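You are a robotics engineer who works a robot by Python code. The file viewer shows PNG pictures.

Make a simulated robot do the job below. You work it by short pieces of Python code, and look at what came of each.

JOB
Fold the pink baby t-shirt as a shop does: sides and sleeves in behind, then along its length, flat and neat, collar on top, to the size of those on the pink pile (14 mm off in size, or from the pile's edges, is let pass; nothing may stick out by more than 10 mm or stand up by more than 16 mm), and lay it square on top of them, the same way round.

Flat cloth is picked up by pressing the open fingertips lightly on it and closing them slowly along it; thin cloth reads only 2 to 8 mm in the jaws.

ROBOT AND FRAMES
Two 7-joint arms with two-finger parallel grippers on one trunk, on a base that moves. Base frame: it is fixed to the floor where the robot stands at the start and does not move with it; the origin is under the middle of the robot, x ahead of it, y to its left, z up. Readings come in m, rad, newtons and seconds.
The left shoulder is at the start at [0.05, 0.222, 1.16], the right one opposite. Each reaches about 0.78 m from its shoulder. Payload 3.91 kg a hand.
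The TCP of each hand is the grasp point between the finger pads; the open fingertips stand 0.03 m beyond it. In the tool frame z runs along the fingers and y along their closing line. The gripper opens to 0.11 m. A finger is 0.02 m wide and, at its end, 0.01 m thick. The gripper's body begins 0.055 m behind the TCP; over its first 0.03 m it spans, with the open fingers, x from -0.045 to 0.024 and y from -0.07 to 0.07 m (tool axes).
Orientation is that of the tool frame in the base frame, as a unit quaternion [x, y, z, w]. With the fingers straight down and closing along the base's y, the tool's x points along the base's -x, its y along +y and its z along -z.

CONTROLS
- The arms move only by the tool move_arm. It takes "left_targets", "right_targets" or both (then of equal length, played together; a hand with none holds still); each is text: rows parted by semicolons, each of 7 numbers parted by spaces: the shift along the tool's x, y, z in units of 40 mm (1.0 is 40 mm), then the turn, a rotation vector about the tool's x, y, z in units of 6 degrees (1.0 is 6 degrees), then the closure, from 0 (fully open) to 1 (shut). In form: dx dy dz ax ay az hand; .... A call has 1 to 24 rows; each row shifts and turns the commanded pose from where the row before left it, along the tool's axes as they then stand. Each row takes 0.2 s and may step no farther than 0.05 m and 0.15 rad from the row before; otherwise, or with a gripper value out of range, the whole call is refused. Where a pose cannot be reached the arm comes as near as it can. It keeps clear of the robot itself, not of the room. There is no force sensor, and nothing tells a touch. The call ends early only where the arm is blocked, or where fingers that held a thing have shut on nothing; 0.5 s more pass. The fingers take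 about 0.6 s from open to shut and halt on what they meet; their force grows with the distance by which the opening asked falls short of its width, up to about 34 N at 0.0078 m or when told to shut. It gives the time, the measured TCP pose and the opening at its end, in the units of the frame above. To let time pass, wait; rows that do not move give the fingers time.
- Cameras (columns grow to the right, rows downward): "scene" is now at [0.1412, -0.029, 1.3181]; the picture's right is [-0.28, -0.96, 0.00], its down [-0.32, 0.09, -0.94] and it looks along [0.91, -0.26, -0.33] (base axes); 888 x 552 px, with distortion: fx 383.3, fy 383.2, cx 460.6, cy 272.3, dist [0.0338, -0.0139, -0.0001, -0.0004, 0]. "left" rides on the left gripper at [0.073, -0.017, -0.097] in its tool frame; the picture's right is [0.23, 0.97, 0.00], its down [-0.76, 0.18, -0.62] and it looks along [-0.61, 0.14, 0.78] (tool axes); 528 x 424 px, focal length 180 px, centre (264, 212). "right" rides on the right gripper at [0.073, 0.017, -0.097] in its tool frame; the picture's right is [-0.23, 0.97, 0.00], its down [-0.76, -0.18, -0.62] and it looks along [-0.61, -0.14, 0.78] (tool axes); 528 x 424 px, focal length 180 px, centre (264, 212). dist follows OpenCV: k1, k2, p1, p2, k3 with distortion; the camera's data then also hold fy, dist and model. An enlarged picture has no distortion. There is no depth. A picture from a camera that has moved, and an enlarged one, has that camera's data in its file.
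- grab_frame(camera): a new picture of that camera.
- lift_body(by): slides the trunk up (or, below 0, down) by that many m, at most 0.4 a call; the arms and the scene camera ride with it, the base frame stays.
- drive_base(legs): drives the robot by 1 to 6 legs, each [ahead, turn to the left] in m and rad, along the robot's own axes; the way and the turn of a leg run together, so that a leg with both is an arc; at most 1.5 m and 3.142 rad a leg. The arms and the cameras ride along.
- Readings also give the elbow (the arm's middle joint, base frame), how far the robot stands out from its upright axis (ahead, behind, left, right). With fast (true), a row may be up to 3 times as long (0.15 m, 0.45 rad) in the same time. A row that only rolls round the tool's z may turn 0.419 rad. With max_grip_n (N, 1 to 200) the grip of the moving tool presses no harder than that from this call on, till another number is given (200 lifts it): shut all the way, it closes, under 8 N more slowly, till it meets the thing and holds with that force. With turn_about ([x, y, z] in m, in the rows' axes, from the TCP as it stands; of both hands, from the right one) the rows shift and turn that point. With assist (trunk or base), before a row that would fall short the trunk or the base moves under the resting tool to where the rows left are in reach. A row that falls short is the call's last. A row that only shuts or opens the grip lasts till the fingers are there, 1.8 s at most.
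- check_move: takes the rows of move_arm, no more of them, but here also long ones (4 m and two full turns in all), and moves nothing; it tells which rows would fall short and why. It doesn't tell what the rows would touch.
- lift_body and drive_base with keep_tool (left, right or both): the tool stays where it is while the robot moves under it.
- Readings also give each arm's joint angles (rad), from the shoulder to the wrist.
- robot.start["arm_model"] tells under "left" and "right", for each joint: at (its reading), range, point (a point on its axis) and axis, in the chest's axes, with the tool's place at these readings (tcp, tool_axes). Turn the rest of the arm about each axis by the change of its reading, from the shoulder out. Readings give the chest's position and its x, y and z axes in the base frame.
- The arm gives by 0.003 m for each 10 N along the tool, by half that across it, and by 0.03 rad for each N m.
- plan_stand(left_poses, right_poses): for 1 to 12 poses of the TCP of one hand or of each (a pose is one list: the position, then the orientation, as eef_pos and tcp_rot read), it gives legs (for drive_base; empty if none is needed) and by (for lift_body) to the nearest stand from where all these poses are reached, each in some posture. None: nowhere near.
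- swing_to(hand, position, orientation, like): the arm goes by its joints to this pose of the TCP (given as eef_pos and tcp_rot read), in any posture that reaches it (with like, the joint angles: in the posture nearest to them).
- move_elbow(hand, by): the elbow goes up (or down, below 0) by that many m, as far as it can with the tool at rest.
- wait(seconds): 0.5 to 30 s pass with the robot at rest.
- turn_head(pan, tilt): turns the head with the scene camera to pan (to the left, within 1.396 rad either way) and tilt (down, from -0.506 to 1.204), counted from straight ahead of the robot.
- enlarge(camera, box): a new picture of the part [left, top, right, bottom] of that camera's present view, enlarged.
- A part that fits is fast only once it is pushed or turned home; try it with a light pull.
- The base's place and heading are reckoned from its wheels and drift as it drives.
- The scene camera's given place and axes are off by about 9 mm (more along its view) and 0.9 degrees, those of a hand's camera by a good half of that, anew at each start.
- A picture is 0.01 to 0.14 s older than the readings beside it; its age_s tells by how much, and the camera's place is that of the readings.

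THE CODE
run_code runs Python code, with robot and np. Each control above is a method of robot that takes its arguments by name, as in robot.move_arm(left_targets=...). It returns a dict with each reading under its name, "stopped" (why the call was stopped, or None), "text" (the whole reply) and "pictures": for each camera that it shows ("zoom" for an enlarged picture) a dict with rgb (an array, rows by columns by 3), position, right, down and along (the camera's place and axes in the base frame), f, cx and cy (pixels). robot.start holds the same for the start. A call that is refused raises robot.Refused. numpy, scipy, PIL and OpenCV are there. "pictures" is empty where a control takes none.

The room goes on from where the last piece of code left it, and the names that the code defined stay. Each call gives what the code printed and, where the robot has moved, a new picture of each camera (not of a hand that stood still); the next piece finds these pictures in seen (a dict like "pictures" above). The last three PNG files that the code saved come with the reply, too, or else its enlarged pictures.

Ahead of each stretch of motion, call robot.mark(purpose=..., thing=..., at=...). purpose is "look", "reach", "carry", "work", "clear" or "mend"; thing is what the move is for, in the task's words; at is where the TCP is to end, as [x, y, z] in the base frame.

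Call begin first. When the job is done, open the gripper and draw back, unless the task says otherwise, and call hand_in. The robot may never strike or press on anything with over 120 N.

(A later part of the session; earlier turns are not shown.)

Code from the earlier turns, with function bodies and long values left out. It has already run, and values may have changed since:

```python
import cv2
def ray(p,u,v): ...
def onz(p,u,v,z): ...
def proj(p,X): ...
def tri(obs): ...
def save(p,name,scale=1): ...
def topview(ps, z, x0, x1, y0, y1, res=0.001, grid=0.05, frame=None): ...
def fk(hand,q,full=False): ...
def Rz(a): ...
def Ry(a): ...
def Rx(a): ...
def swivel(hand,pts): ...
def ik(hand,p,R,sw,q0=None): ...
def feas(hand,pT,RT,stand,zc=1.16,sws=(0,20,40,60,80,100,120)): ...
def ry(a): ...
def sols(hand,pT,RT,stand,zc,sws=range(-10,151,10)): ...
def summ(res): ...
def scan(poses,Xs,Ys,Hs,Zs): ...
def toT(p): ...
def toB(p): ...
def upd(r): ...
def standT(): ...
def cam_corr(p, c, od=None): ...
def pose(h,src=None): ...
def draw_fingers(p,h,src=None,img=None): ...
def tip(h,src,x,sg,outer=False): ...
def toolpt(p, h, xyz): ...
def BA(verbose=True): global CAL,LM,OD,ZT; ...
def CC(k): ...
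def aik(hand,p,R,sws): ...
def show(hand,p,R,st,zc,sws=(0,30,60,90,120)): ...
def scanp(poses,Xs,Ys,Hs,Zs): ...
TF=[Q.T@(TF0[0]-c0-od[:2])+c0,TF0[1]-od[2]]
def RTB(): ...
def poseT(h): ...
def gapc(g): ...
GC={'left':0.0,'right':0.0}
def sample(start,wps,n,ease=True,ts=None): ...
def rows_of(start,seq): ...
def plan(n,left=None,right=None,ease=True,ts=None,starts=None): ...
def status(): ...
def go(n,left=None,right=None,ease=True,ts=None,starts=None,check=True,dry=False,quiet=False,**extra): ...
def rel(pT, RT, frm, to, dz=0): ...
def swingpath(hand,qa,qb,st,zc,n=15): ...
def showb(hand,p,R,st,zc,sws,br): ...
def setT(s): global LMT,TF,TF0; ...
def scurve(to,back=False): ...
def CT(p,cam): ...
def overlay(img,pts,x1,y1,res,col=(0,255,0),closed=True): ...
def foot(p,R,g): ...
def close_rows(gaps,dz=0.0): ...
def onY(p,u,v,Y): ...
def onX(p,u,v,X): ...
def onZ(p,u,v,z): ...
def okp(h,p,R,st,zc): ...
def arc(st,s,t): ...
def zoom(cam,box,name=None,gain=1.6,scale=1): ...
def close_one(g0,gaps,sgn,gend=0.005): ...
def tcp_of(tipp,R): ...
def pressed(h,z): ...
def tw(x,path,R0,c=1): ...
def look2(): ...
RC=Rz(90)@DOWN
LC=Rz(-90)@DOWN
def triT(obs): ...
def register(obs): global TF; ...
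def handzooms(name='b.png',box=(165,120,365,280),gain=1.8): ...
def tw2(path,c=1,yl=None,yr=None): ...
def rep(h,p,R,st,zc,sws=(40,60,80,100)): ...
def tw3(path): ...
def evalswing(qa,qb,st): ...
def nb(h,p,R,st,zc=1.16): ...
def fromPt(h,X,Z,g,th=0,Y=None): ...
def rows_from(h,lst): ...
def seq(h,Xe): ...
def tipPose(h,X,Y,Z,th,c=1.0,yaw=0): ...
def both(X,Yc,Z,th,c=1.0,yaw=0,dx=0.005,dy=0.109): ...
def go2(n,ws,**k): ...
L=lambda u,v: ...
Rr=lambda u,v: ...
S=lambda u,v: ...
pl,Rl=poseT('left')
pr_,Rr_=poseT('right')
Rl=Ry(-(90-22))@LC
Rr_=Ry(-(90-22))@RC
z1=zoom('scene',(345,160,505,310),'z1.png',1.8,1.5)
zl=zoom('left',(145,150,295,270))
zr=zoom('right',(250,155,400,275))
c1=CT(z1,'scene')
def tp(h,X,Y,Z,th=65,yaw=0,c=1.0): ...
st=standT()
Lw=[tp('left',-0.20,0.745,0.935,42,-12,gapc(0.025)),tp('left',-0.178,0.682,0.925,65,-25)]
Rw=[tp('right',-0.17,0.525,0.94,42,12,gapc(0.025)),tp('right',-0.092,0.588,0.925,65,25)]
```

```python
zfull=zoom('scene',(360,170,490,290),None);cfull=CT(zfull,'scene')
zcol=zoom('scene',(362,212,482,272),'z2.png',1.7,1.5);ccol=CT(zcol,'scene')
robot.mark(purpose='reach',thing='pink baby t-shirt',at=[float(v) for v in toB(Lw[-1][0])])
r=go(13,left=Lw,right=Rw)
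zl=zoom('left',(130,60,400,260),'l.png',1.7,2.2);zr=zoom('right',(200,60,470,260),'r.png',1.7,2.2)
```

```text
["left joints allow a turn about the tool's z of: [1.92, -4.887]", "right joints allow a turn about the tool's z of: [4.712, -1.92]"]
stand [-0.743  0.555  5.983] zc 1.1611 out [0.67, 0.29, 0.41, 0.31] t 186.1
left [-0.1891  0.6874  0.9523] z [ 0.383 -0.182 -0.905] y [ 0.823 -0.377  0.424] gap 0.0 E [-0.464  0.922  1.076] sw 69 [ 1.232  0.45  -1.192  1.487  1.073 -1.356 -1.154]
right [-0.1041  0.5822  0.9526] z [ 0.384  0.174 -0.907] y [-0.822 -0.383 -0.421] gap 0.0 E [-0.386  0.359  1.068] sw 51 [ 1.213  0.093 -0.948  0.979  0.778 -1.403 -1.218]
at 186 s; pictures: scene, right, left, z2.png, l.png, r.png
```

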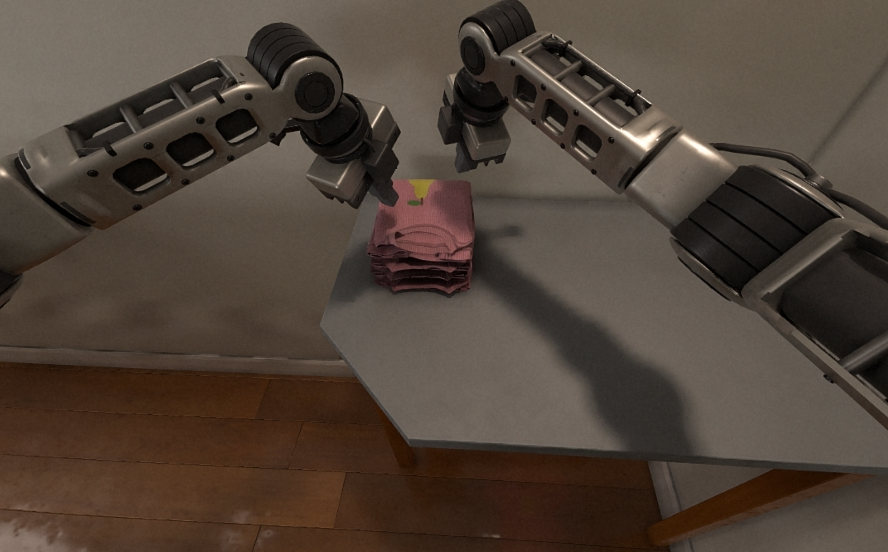

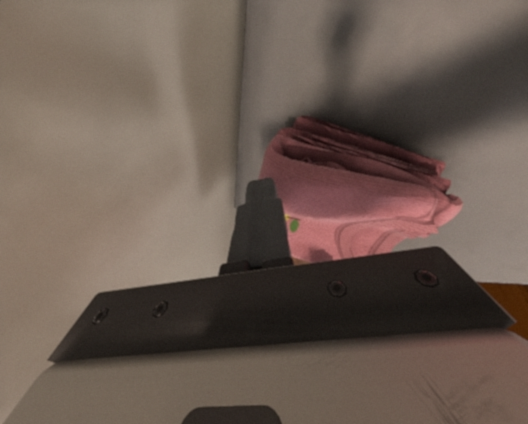

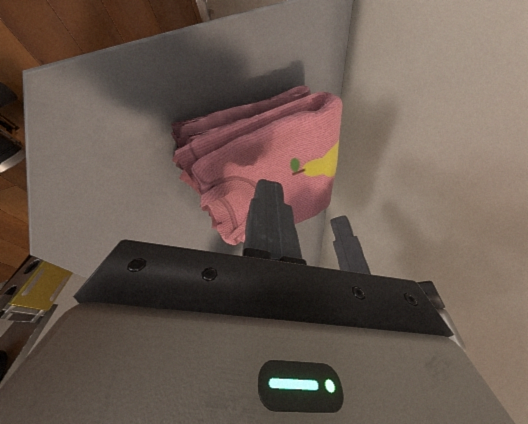

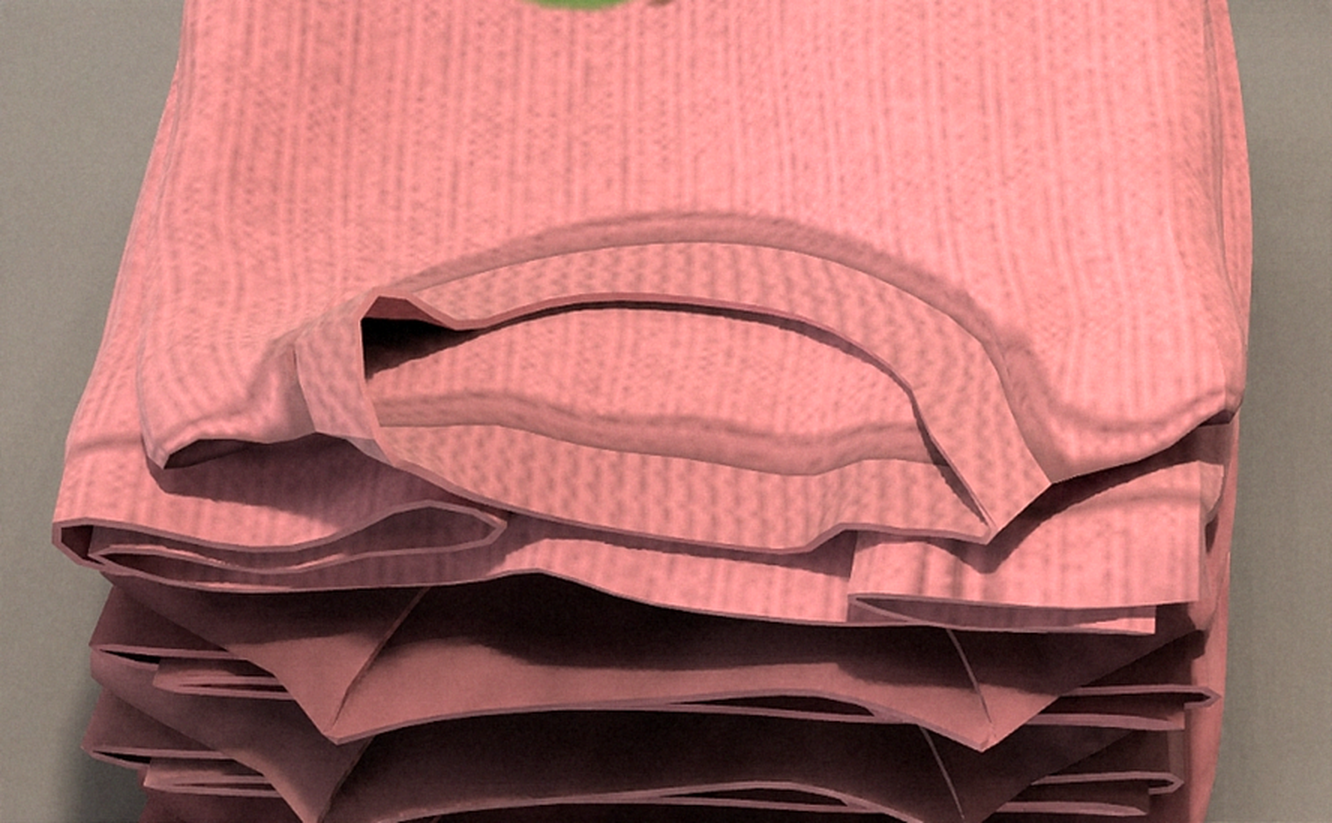

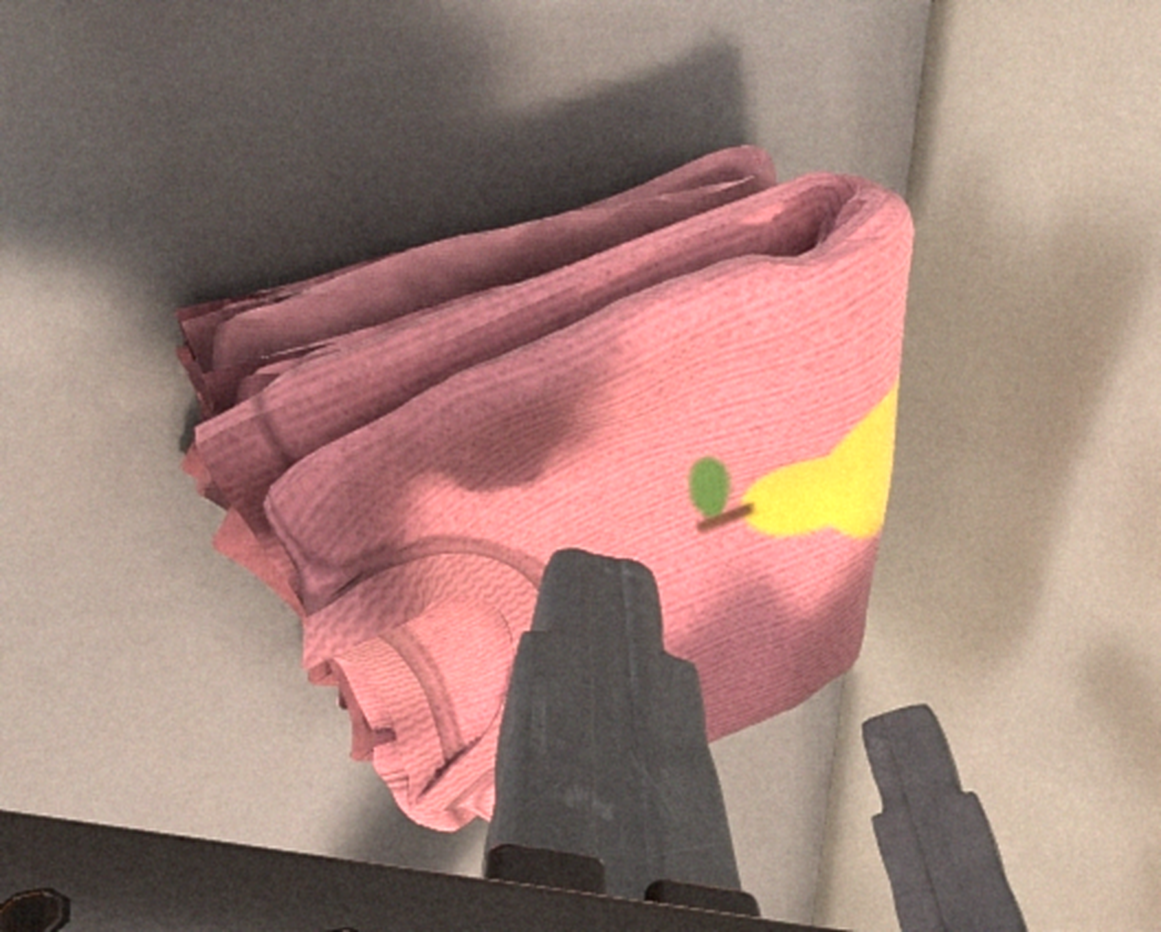

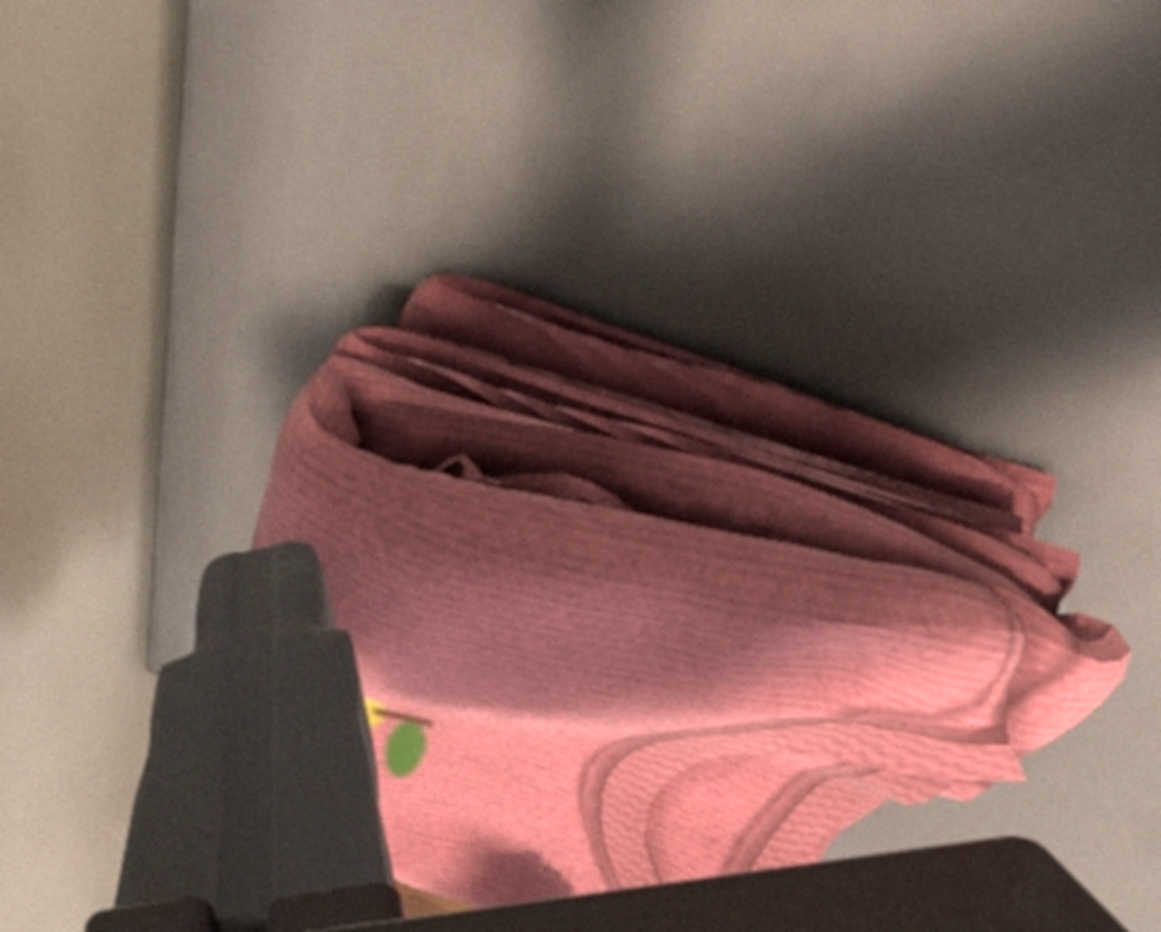

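```python
cl=CT(zl,'left');cr=CT(zr,'right')
L2=lambda u,v:(cl,u/2.2,v/2.2);R2=lambda u,v:(cr,u/2.2,v/2.2);C2=lambda u,v:(ccol,u/1.5,v/1.5)
for nm,obs in dict(colL=[C2(362,318),L2(305,665)],colLroot=[C2(295,345),L2(305,615)],colR=[C2(990,540),R2(1025,779),L2(415,800)],shL=[C2(163,466),L2(266,505)],hemL=[C2(53,523),L2(197,428)],hemR=[C2(1198,600),R2(1130,655)],shR=[C2(1240,400),R2(1005,605)],leaf=[S(605,234),L2(708,486),R2(405,748)],backkink=[C2(810,552),L2(375,742)],pcL=[C2(338,743),L2(213,546)],neck=[C2(700,308),R2(645,830)],foldLtop=[S(440,108),L2(908,212)],foldRtop=[S(908,118),R2(298,405),L2(855,665)]).items():
    X,e=triT(obs);print(nm,X.round(4),e)
a=topview([cl],0.878,-0.27,-0.05,0.54,0.74,res=0.0004,grid=0.02,frame=TF);b=topview([cr],0.878,-0.27,-0.05,0.54,0.74,res=0.0004,grid=0.02,frame=TF);c=topview([cfull],0.878,-0.27,-0.05,0.54,0.74,res=0.0004,grid=0.02,frame=TF)
save(np.hstack([a,c,b]),'t.png')
```

```text
colL [-0.2297  0.6734  0.9045] [0.0048 0.0048]
colLroot [-0.2265  0.6818  0.8984] [0.003 0.003]
colR [-0.2323  0.5942  0.8798] [0.0016 0.0018 0.0018]
shL [-0.2264  0.6991  0.8794] [0.0002 0.0002]
hemL [-0.231   0.7141  0.8723] [0.0005 0.0005]
hemR [-0.2327  0.5688  0.87  ] [0.002 0.002]
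shR [-0.2059  0.5643  0.8794] [0.0016 0.0016]
leaf [-0.1269  0.6603  0.8806] [0.0006 0.0007 0.0008]
backkink [-0.2322  0.6168  0.8734] [0.0008 0.0008]
pcL [-0.2452  0.6775  0.8487] [0.0001 0.0001]
neck [-0.1893  0.64    0.8825] [0.0074 0.0074]
foldLtop [-0.0847  0.714   0.8915] [0.0003 0.0003]
foldRtop [-0.0798  0.5738  0.8904] [0.0011 0.0008 0.0006]
at 186 s; pictures: t.png
```

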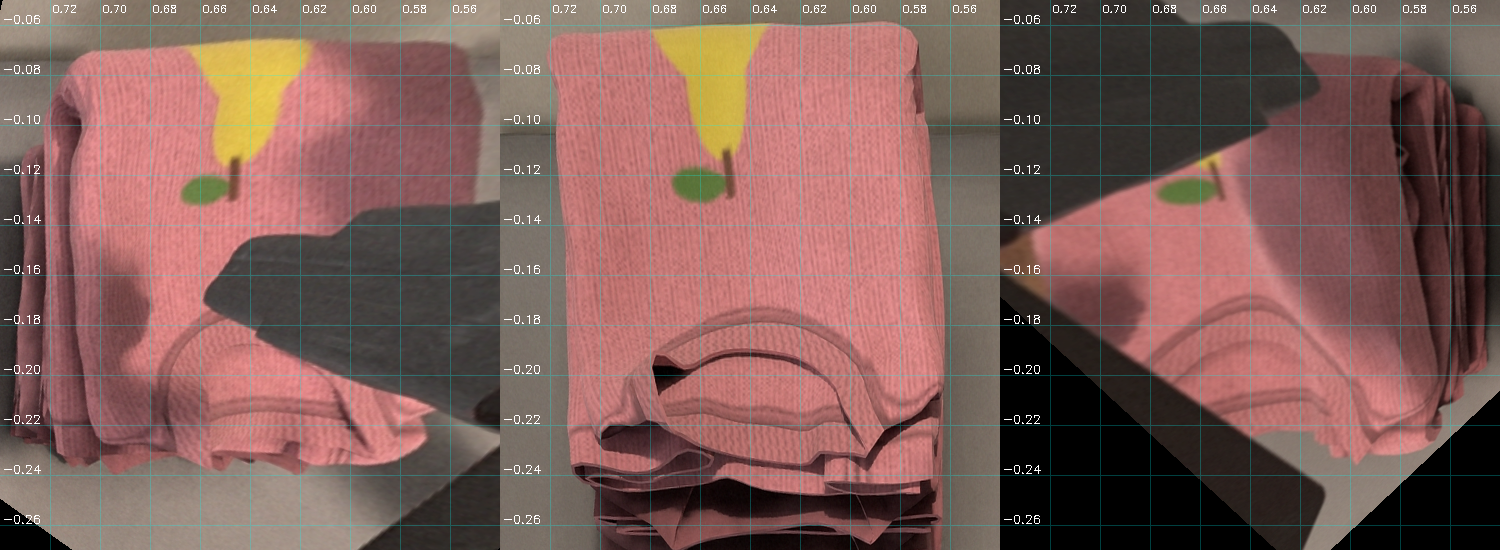

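```python
print(triT([C2(378,440),L2(305,665)]),triT([C2(378,297),L2(385,632)]))
Rw=[tp('right',-0.085,0.594,0.893,67,25),tp('right',-0.0845,0.590,0.8745,67,25)]
Lw=[tp('left',-0.194,0.664,0.902,76,-12),tp('left',-0.198,0.661,0.886,80,-8)]
robot.mark(purpose='work',thing='pink baby t-shirt',at=[float(v) for v in toB(Rw[-1][0])])
r=go(8,left=Lw,right=Rw)
zl=zoom('left',(130,60,400,260),'l.png',1.7,1.8);zr=zoom('right',(200,60,470,260),'r.png',1.7,1.8)
z1=zoom('scene',(345,160,505,310),'z1.png',1.8,1.5)
```

```text
(array([-0.2341,  0.6688,  0.893 ]), array([0.0001, 0.0001])) (array([-0.2152,  0.6719,  0.8983]), array([0.001, 0.001]))
["left joints allow a turn about the tool's z of: [2.094, -3.316]", "right joints allow a turn about the tool's z of: [4.712, -1.745]"]
stand [-0.743  0.555  5.983] zc 1.1611 out [0.68, 0.29, 0.35, 0.29] t 188.2
left [-0.2036  0.6624  0.9152] z [ 0.173 -0.02  -0.985] y [ 0.976 -0.133  0.174] gap 0.0 E [-0.441  0.868  1.077] sw 70 [ 1.257  0.253 -1.265  1.265  1.098 -1.553 -0.869]
right [-0.0955  0.5858  0.9033] z [ 0.353  0.17  -0.92 ] y [-0.832 -0.392 -0.392] gap 0.0 E [-0.391  0.379  1.059] sw 51 [ 1.183  0.026 -0.96   0.792  0.771 -1.29  -1.295]
at 191 s; pictures: scene, right, left, l.png, r.png, z1.png
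```

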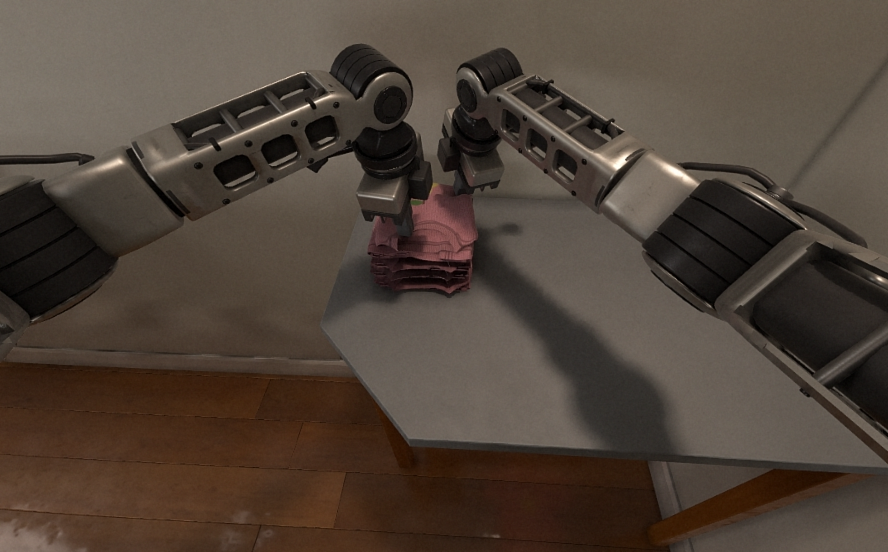

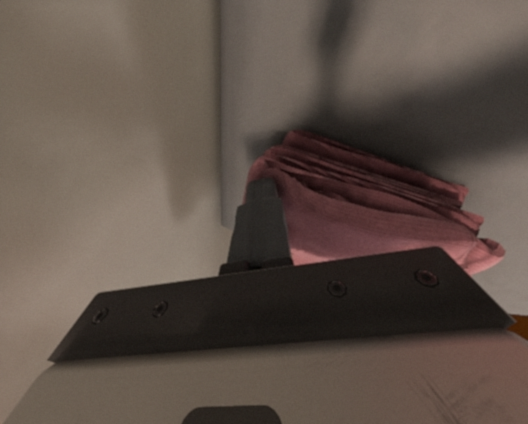

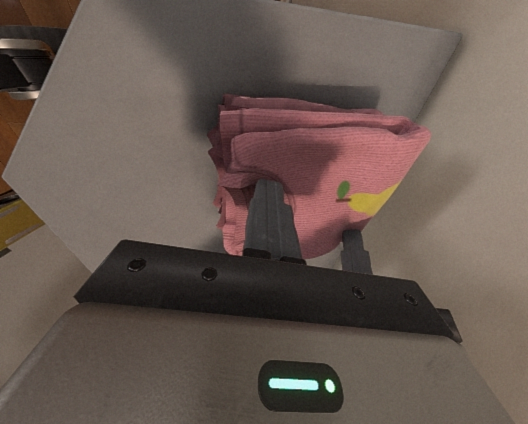

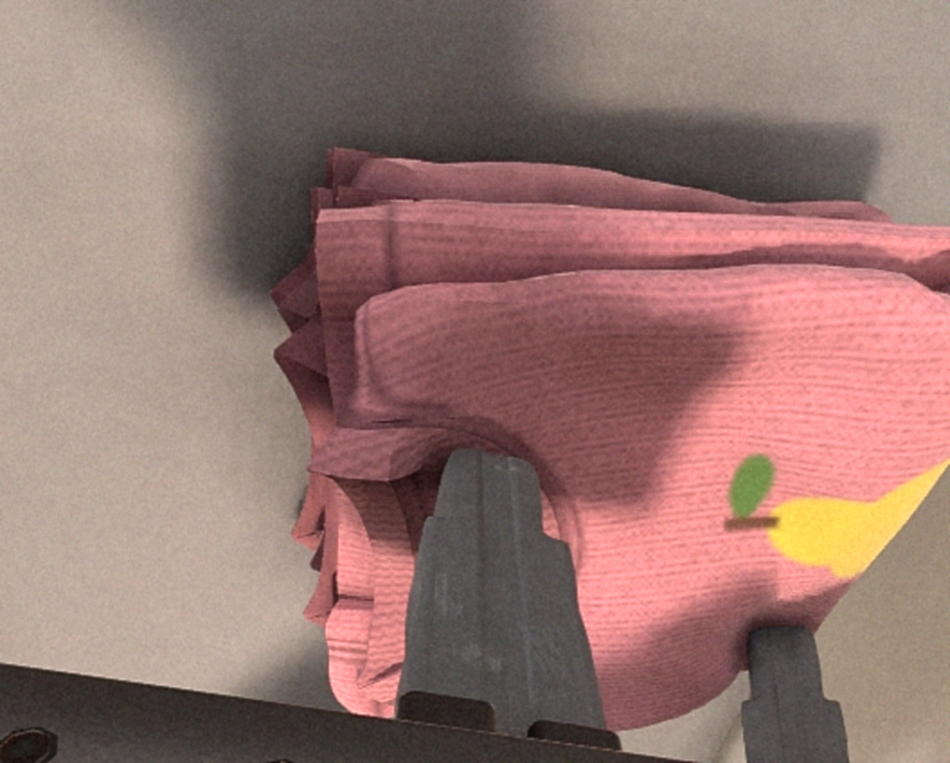

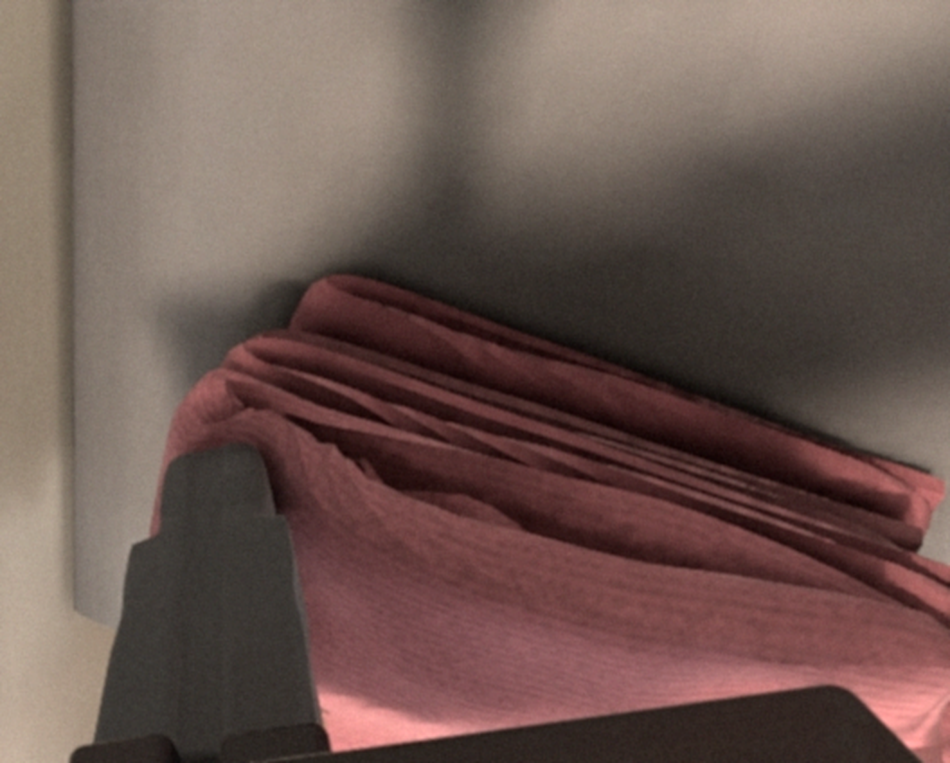

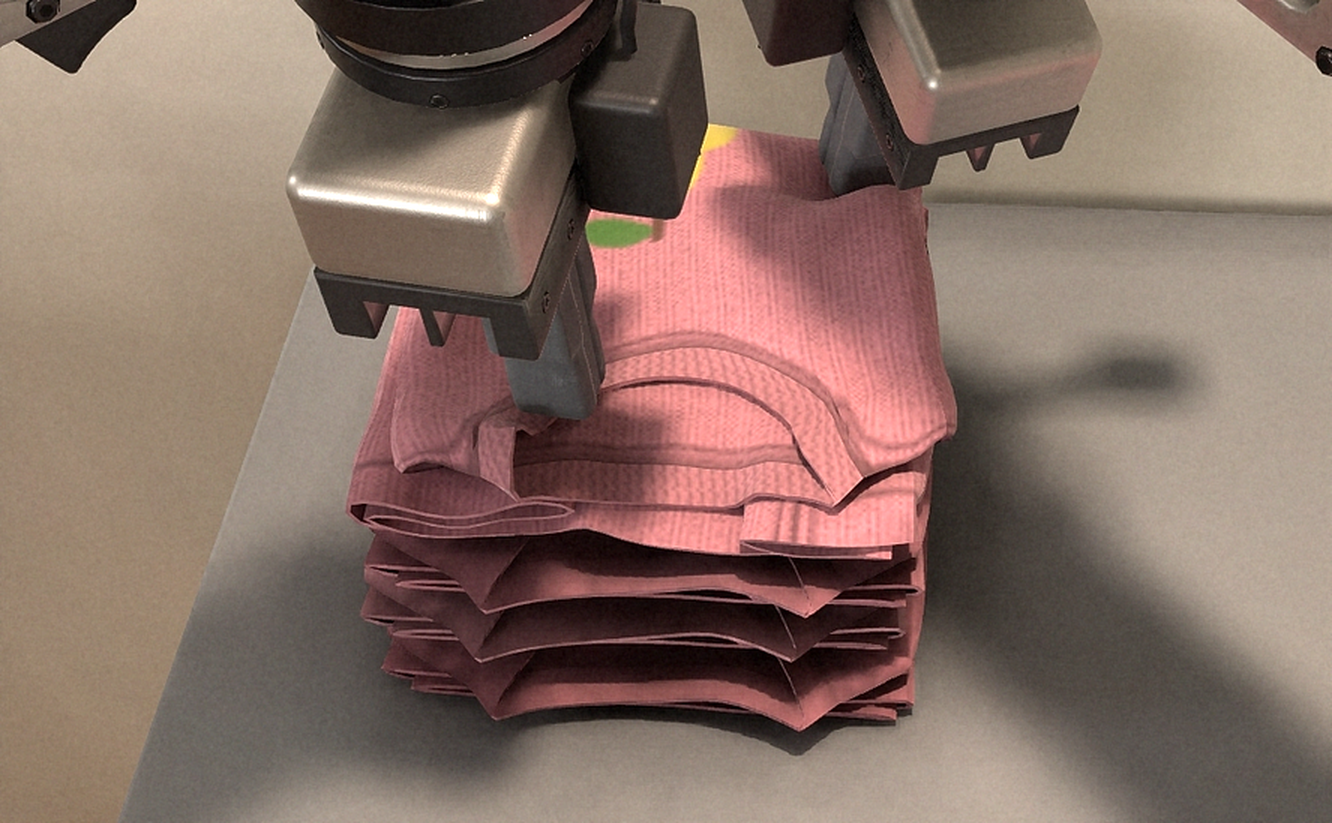

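```python
Rw=[tp('right',-0.088,0.590,0.895,67,25),tp('right',-0.094,0.586,0.915,67,25),tp('right',-0.10,0.58,0.925,67,25),tp('right',-0.10,0.58,0.925,67,25),tp('right',-0.10,0.58,0.925,67,25)]
Lw=[tp('left',-0.203,0.667,0.891,81,-6),tp('left',-0.214,0.671,0.887,83,-3),tp('left',-0.224,0.673,0.8755,84,0),tp('left',-0.224,0.684,0.874,84,0),tp('left',-0.224,0.6855,0.869,84,0)]
robot.mark(purpose='work',thing='pink baby t-shirt',at=[float(v) for v in toB(Lw[-1][0])])
r=go(14,left=Lw,right=Rw,ts=[0,0.2,0.38,0.58,0.85,1],ease=False)
zl=zoom('left',(170,60,440,260),'l.png',1.7,1.8);zr=zoom('right',(200,60,470,260),'r.png',1.7,1.8)
z1=zoom('scene',(345,160,505,310),'z1.png',1.8,1.5)
```

```text
["left joints allow a turn about the tool's z of: [2.269, -4.538]", "right joints allow a turn about the tool's z of: [4.712, -1.92]"]
stand [-0.743  0.555  5.983] zc 1.1611 out [0.67, 0.29, 0.37, 0.31] t 195.6
left [-0.2266  0.6851  0.8994] z [ 0.105 -0.001 -0.994] y [ 0.994 -0.001  0.105] gap 0.0 E [-0.452  0.888  1.064] sw 69 [ 1.208  0.323 -1.248  1.342  1.112 -1.607 -0.737]
right [-0.11    0.5748  0.9513] z [ 0.355  0.166 -0.92 ] y [-0.837 -0.381 -0.392] gap 0.0 E [-0.387  0.354  1.066] sw 51 [ 1.204  0.106 -0.932  1.     0.787 -1.445 -1.22 ]
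at 196 s; pictures: scene, right, left, l.png, r.png, z1.png
```

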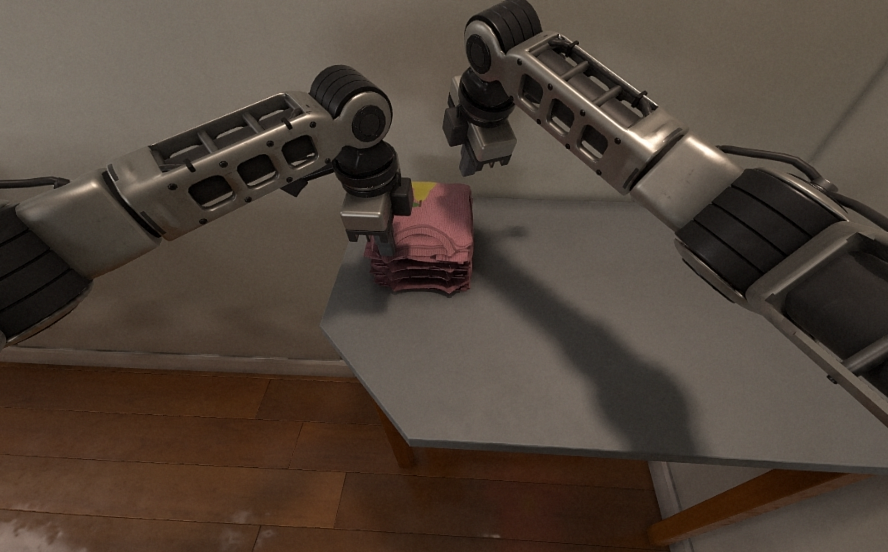

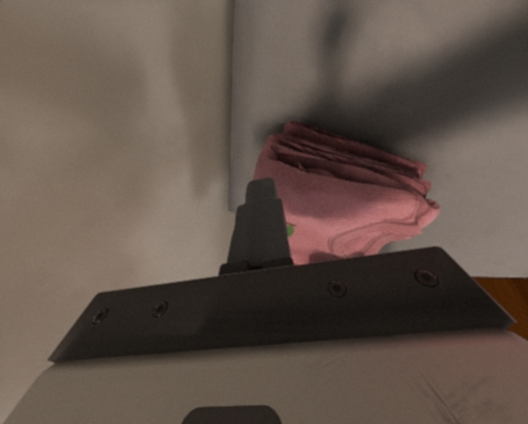

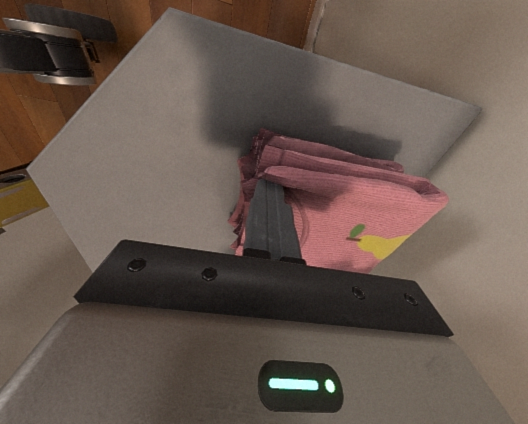

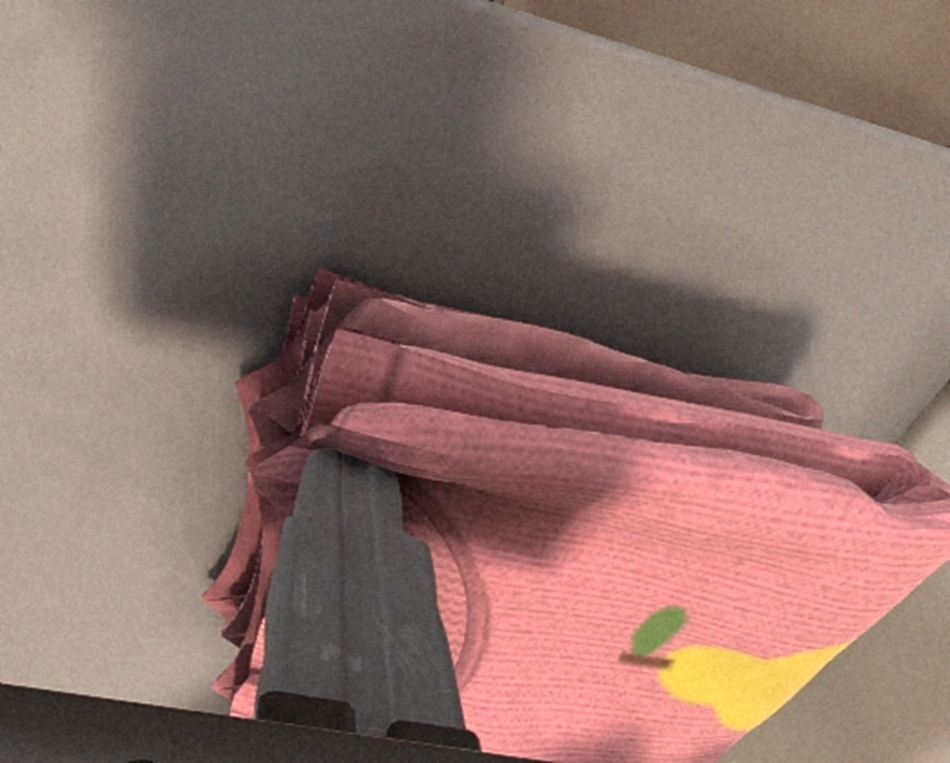

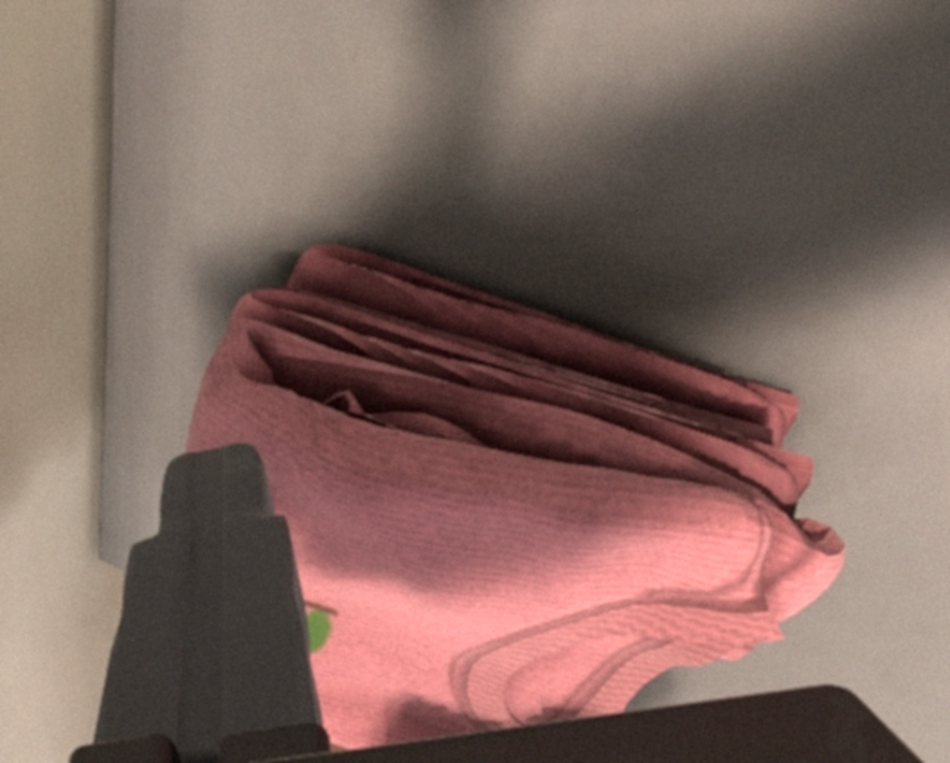

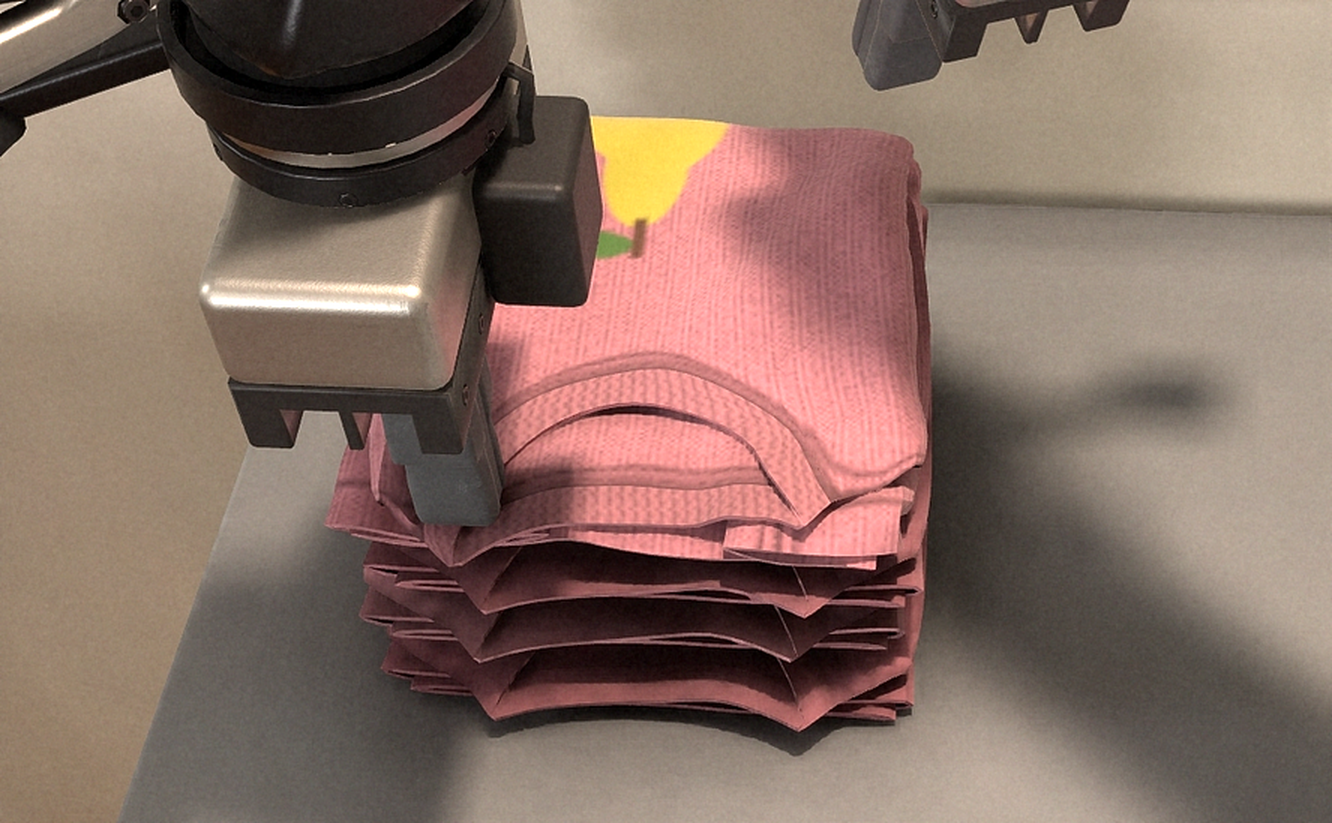

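```python
Lw=[tp('left',-0.224,0.6855,0.895,84,0),tp('left',-0.20,0.688,0.922,78,-6),tp('left',-0.15,0.692,0.93,72,-14)]
robot.mark(purpose='clear',thing='pink baby t-shirt',at=[float(v) for v in toB(Lw[-1][0])])
r=go(9,left=Lw)
zl=zoom('left',(130,60,400,260),'l.png',1.7,2.2);zr=zoom('right',(200,60,470,260),'r.png',1.7,2.2)
z1=zoom('scene',(345,160,505,310),'z1.png',1.8,1.5)
```

```text
["left joints allow a turn about the tool's z of: [1.92, -4.712]"]
stand [-0.743  0.555  5.983] zc 1.1611 out [0.67, 0.29, 0.36, 0.31] t 197.9
left [-0.1581  0.6944  0.9578] z [ 0.296 -0.073 -0.952] y [ 0.923 -0.233  0.305] gap 0.0 E [-0.441  0.882  1.095] sw 68 [ 1.314  0.302 -1.199  1.201  1.089 -1.47  -1.101]
right [-0.1098  0.5748  0.9511] z [ 0.355  0.166 -0.92 ] y [-0.837 -0.381 -0.392] gap 0.0 E [-0.387  0.354  1.066] sw 51 [ 1.204  0.106 -0.932  1.     0.787 -1.445 -1.22 ]
at 198 s; pictures: scene, left, l.png, r.png, z1.png
```

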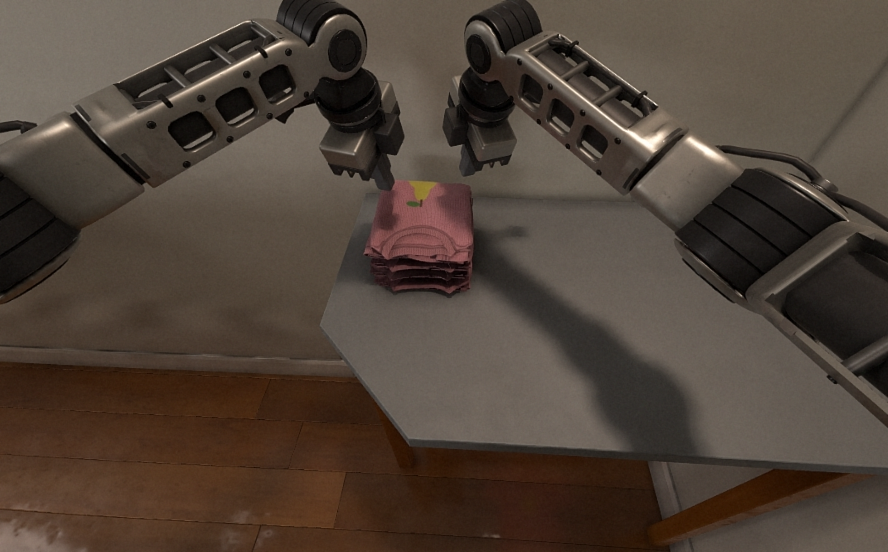

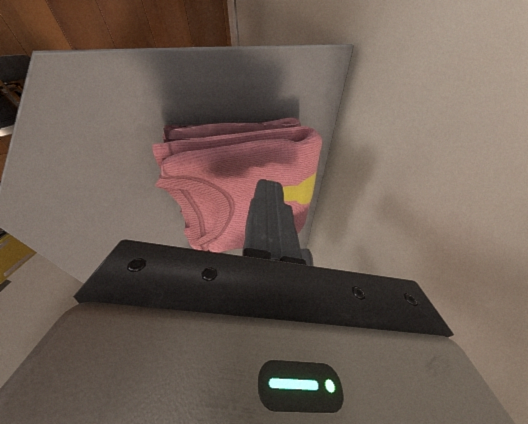

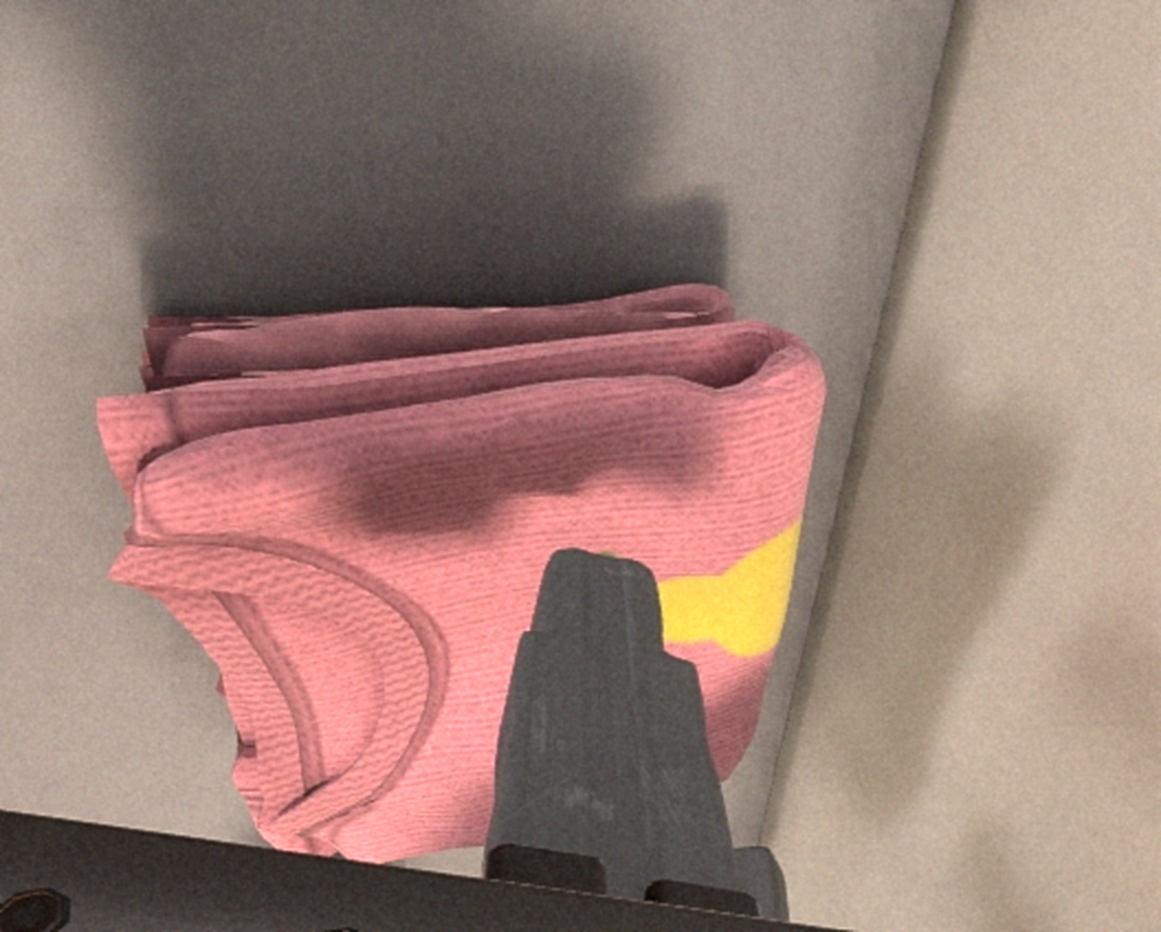

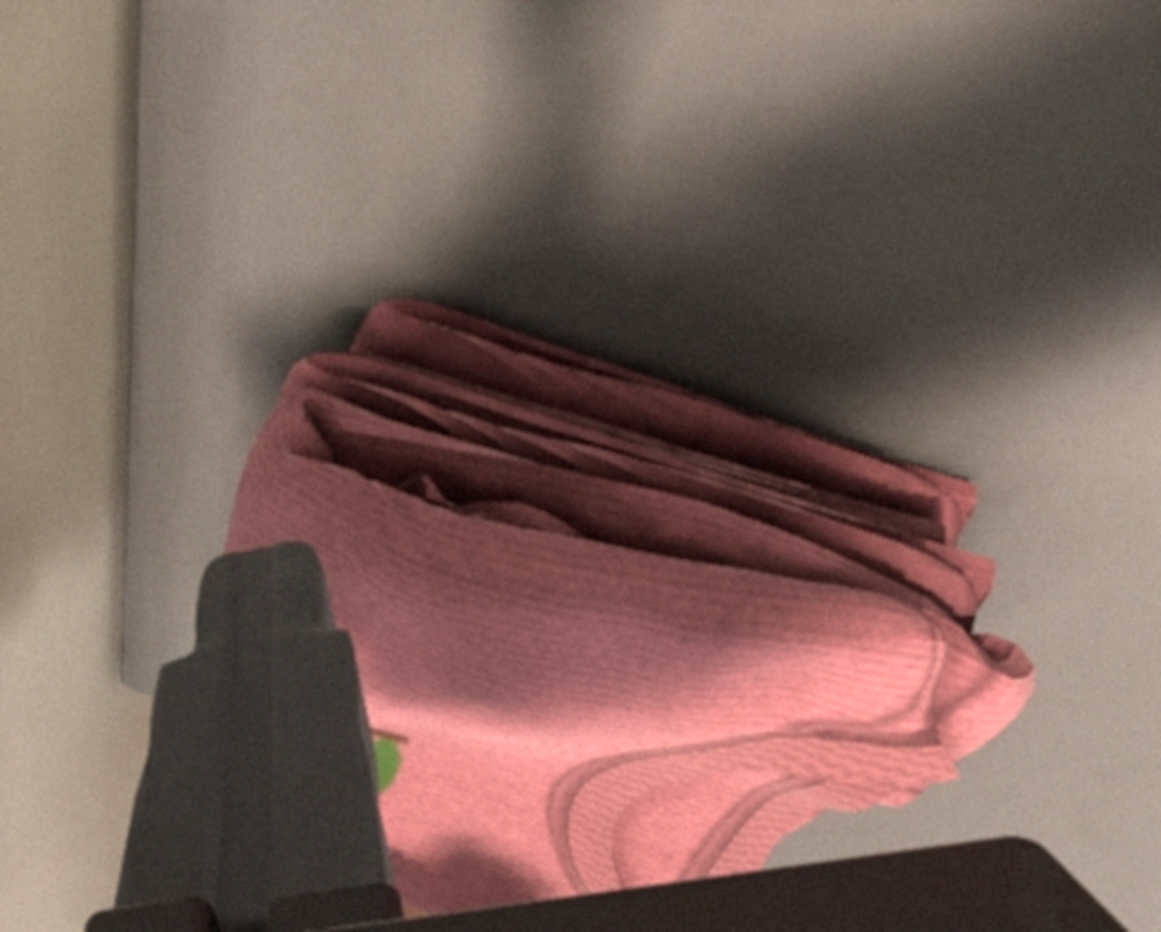

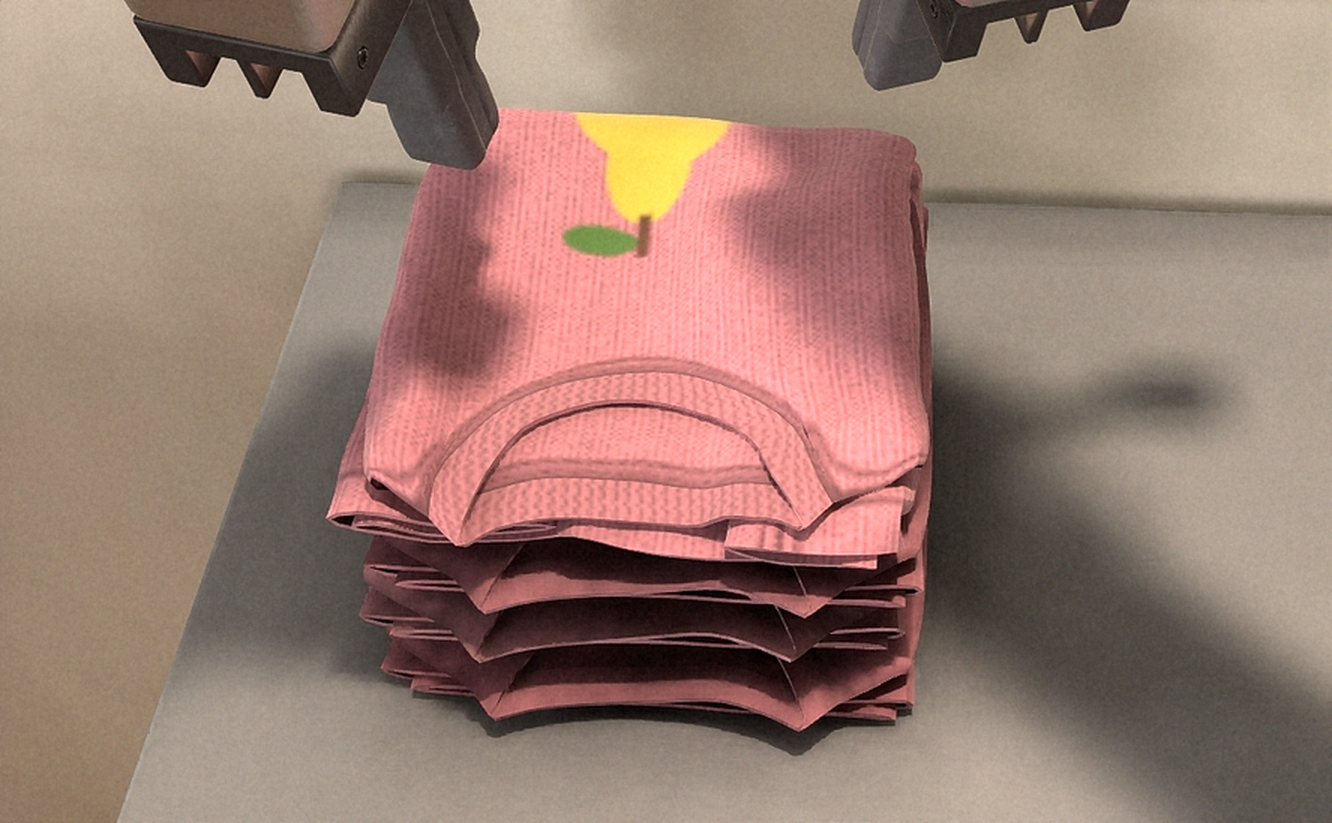

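```python
cl=CT(zl,'left');cr=CT(zr,'right');c1=CT(z1,'scene')
for nm,obs in dict(colL=[S(459,545),L2(108,577)],colR=[S(802,530),R2(959,775),L2(264,830)],shL=[S(366,472),L2(137,478)],hemL=[S(328,516),L2(97,398)],hemR=[S(900,553),R2(1033,675)],shR=[S(925,458),R2(925,610)],stem=[S(641,256),R2(405,740)],neckseam=[S(650,357),L2(447,668),R2(548,812)]).items():
    X,e=triT(obs);print(nm,X.round(4),e)
from scipy.ndimage import gaussian_filter,uniform_filter
def rect(p,z,x0=-0.26,x1=-0.06,y0=0.55,y1=0.735,res=0.0005):
    xs=np.arange(x1,x0,-res);ys=np.arange(y1,y0,-res);X,Y=np.meshgrid(xs,ys,indexing='ij')
    o,a=TF;pts=np.stack([(o[0]+np.cos(a)*X-np.sin(a)*Y).ravel(),(o[1]+np.sin(a)*X+np.cos(a)*Y).ravel(),np.full(X.size,z)],1)
    uv=proj(p,pts).reshape(X.shape+(2,)).astype(np.float32)
    return cv2.remap(p['rgb'],uv[...,0],uv[...,1],cv2.INTER_LINEAR).astype(float),xs,ys
zS=zoom('scene',(358,172,488,268));cS=CT(zS,'scene')
zL=zoom('left',(145,115,330,262));cL=CT(zL,'left')
def hp(im):
    g=np.log(im.sum(2)+20);return gaussian_filter(g,0.9)-gaussian_filter(g,4)
zs_=np.arange(0.862,0.905,0.001);sc=[]
for z in zs_:
    a,xs,ys=rect(cS,z);b,_,_=rect(cL,z);a=hp(a);b=hp(b)
    a=np.tanh(a/0.015);b=np.tanh(b/0.015)
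    best=None
    s=[]
    for dx in(-2,0,2):
        bb=np.roll(b,dx,0);s.append(gaussian_filter(a*bb,12)/np.sqrt(gaussian_filter(a*a,12)*gaussian_filter(bb*bb,12)+1e-9))
    sc.append(np.max(s,0))
sc=np.array(sc);H=zs_[sc.argmax(0)];Q=sc.max(0)
print('   Y:  '+' '.join('%6.3f'%ys[j] for j in range(40,340,25)))
for i in range(40,380,20):
    print('%.3f '%xs[i]+' '.join(('%6.0f'%(H[i,j]*1000) if Q[i,j]>0.3 else '     .') for j in range(40,340,25)))
a=topview([cL],0.88,-0.27,-0.05,0.54,0.74,res=0.0004,grid=0.02,frame=TF);b=topview([cr],0.88,-0.27,-0.05,0.54,0.74,res=0.0004,grid=0.02,frame=TF);c=topview([cS],0.88,-0.27,-0.05,0.54,0.74,res=0.0004,grid=0.02,frame=TF)
save(np.hstack([a,c,b]),'t.png')
```

```text
colL [-0.244   0.6815  0.8732] [0.0001 0.0001]
colR [-0.2362  0.5948  0.8782] [0.0017 0.001  0.0016]
shL [-0.228   0.7071  0.8819] [0.0001 0.0001]
hemL [-0.2322  0.7185  0.8694] [0.0001 0.0001]
hemR [-0.2356  0.5722  0.8694] [0.0024 0.0024]
shR [-0.2081  0.5656  0.8759] [0.001 0.001]
stem [-0.1336  0.6491  0.8793] [0.0008 0.0008]
neckseam [-0.1752  0.644   0.8824] [0.0051 0.0005 0.0049]
   Y:   0.715  0.703  0.690  0.678  0.665  0.653  0.640  0.628  0.615  0.603  0.590  0.578
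-0.080    905    905    902    887    889    885    887    885    899    885    887    904
-0.090    905      .      .      .    889    888    887    887      .      .      .    905
-0.100      .      .      .      .      .      .      .      .      .    902      .      .
-0.110      .      .      .      .      .      .      .      .      .      .      .      .
-0.120      .      .      .      .      .      .      .      .      .      .      .      .
-0.130    886    887    886      .      .      .      .      .      .      .      .      .
-0.140    886    889    884      .      .      .      .      .      .      .      .      .
-0.150    888    888    884    879      .      .      .      .      .      .      .      .
-0.160    888    885    880    878    899    876      .      .      .      .      .      .
-0.170    887    887      .    877    876    876    876    876      .      .      .      .
-0.180    868    886    878    877    877    876    876    877    877      .      .      .
-0.190    882    885    878    878    877    876    876    877    879    876      .      .
-0.200    882    885    879    879      .      .    874    874    879    880    880      .
-0.210      .    885    879    879      .    875    875    874    879    879    880      .
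-0.220      .      .    879    879    875      .      .    873      .    879    879      .
-0.230    871      .    879    879    885      .    873      .      .    879    877      .
-0.240      .      .    890      .      .      .      .      .      .      .      .      .
at 198 s; pictures: t.png
```

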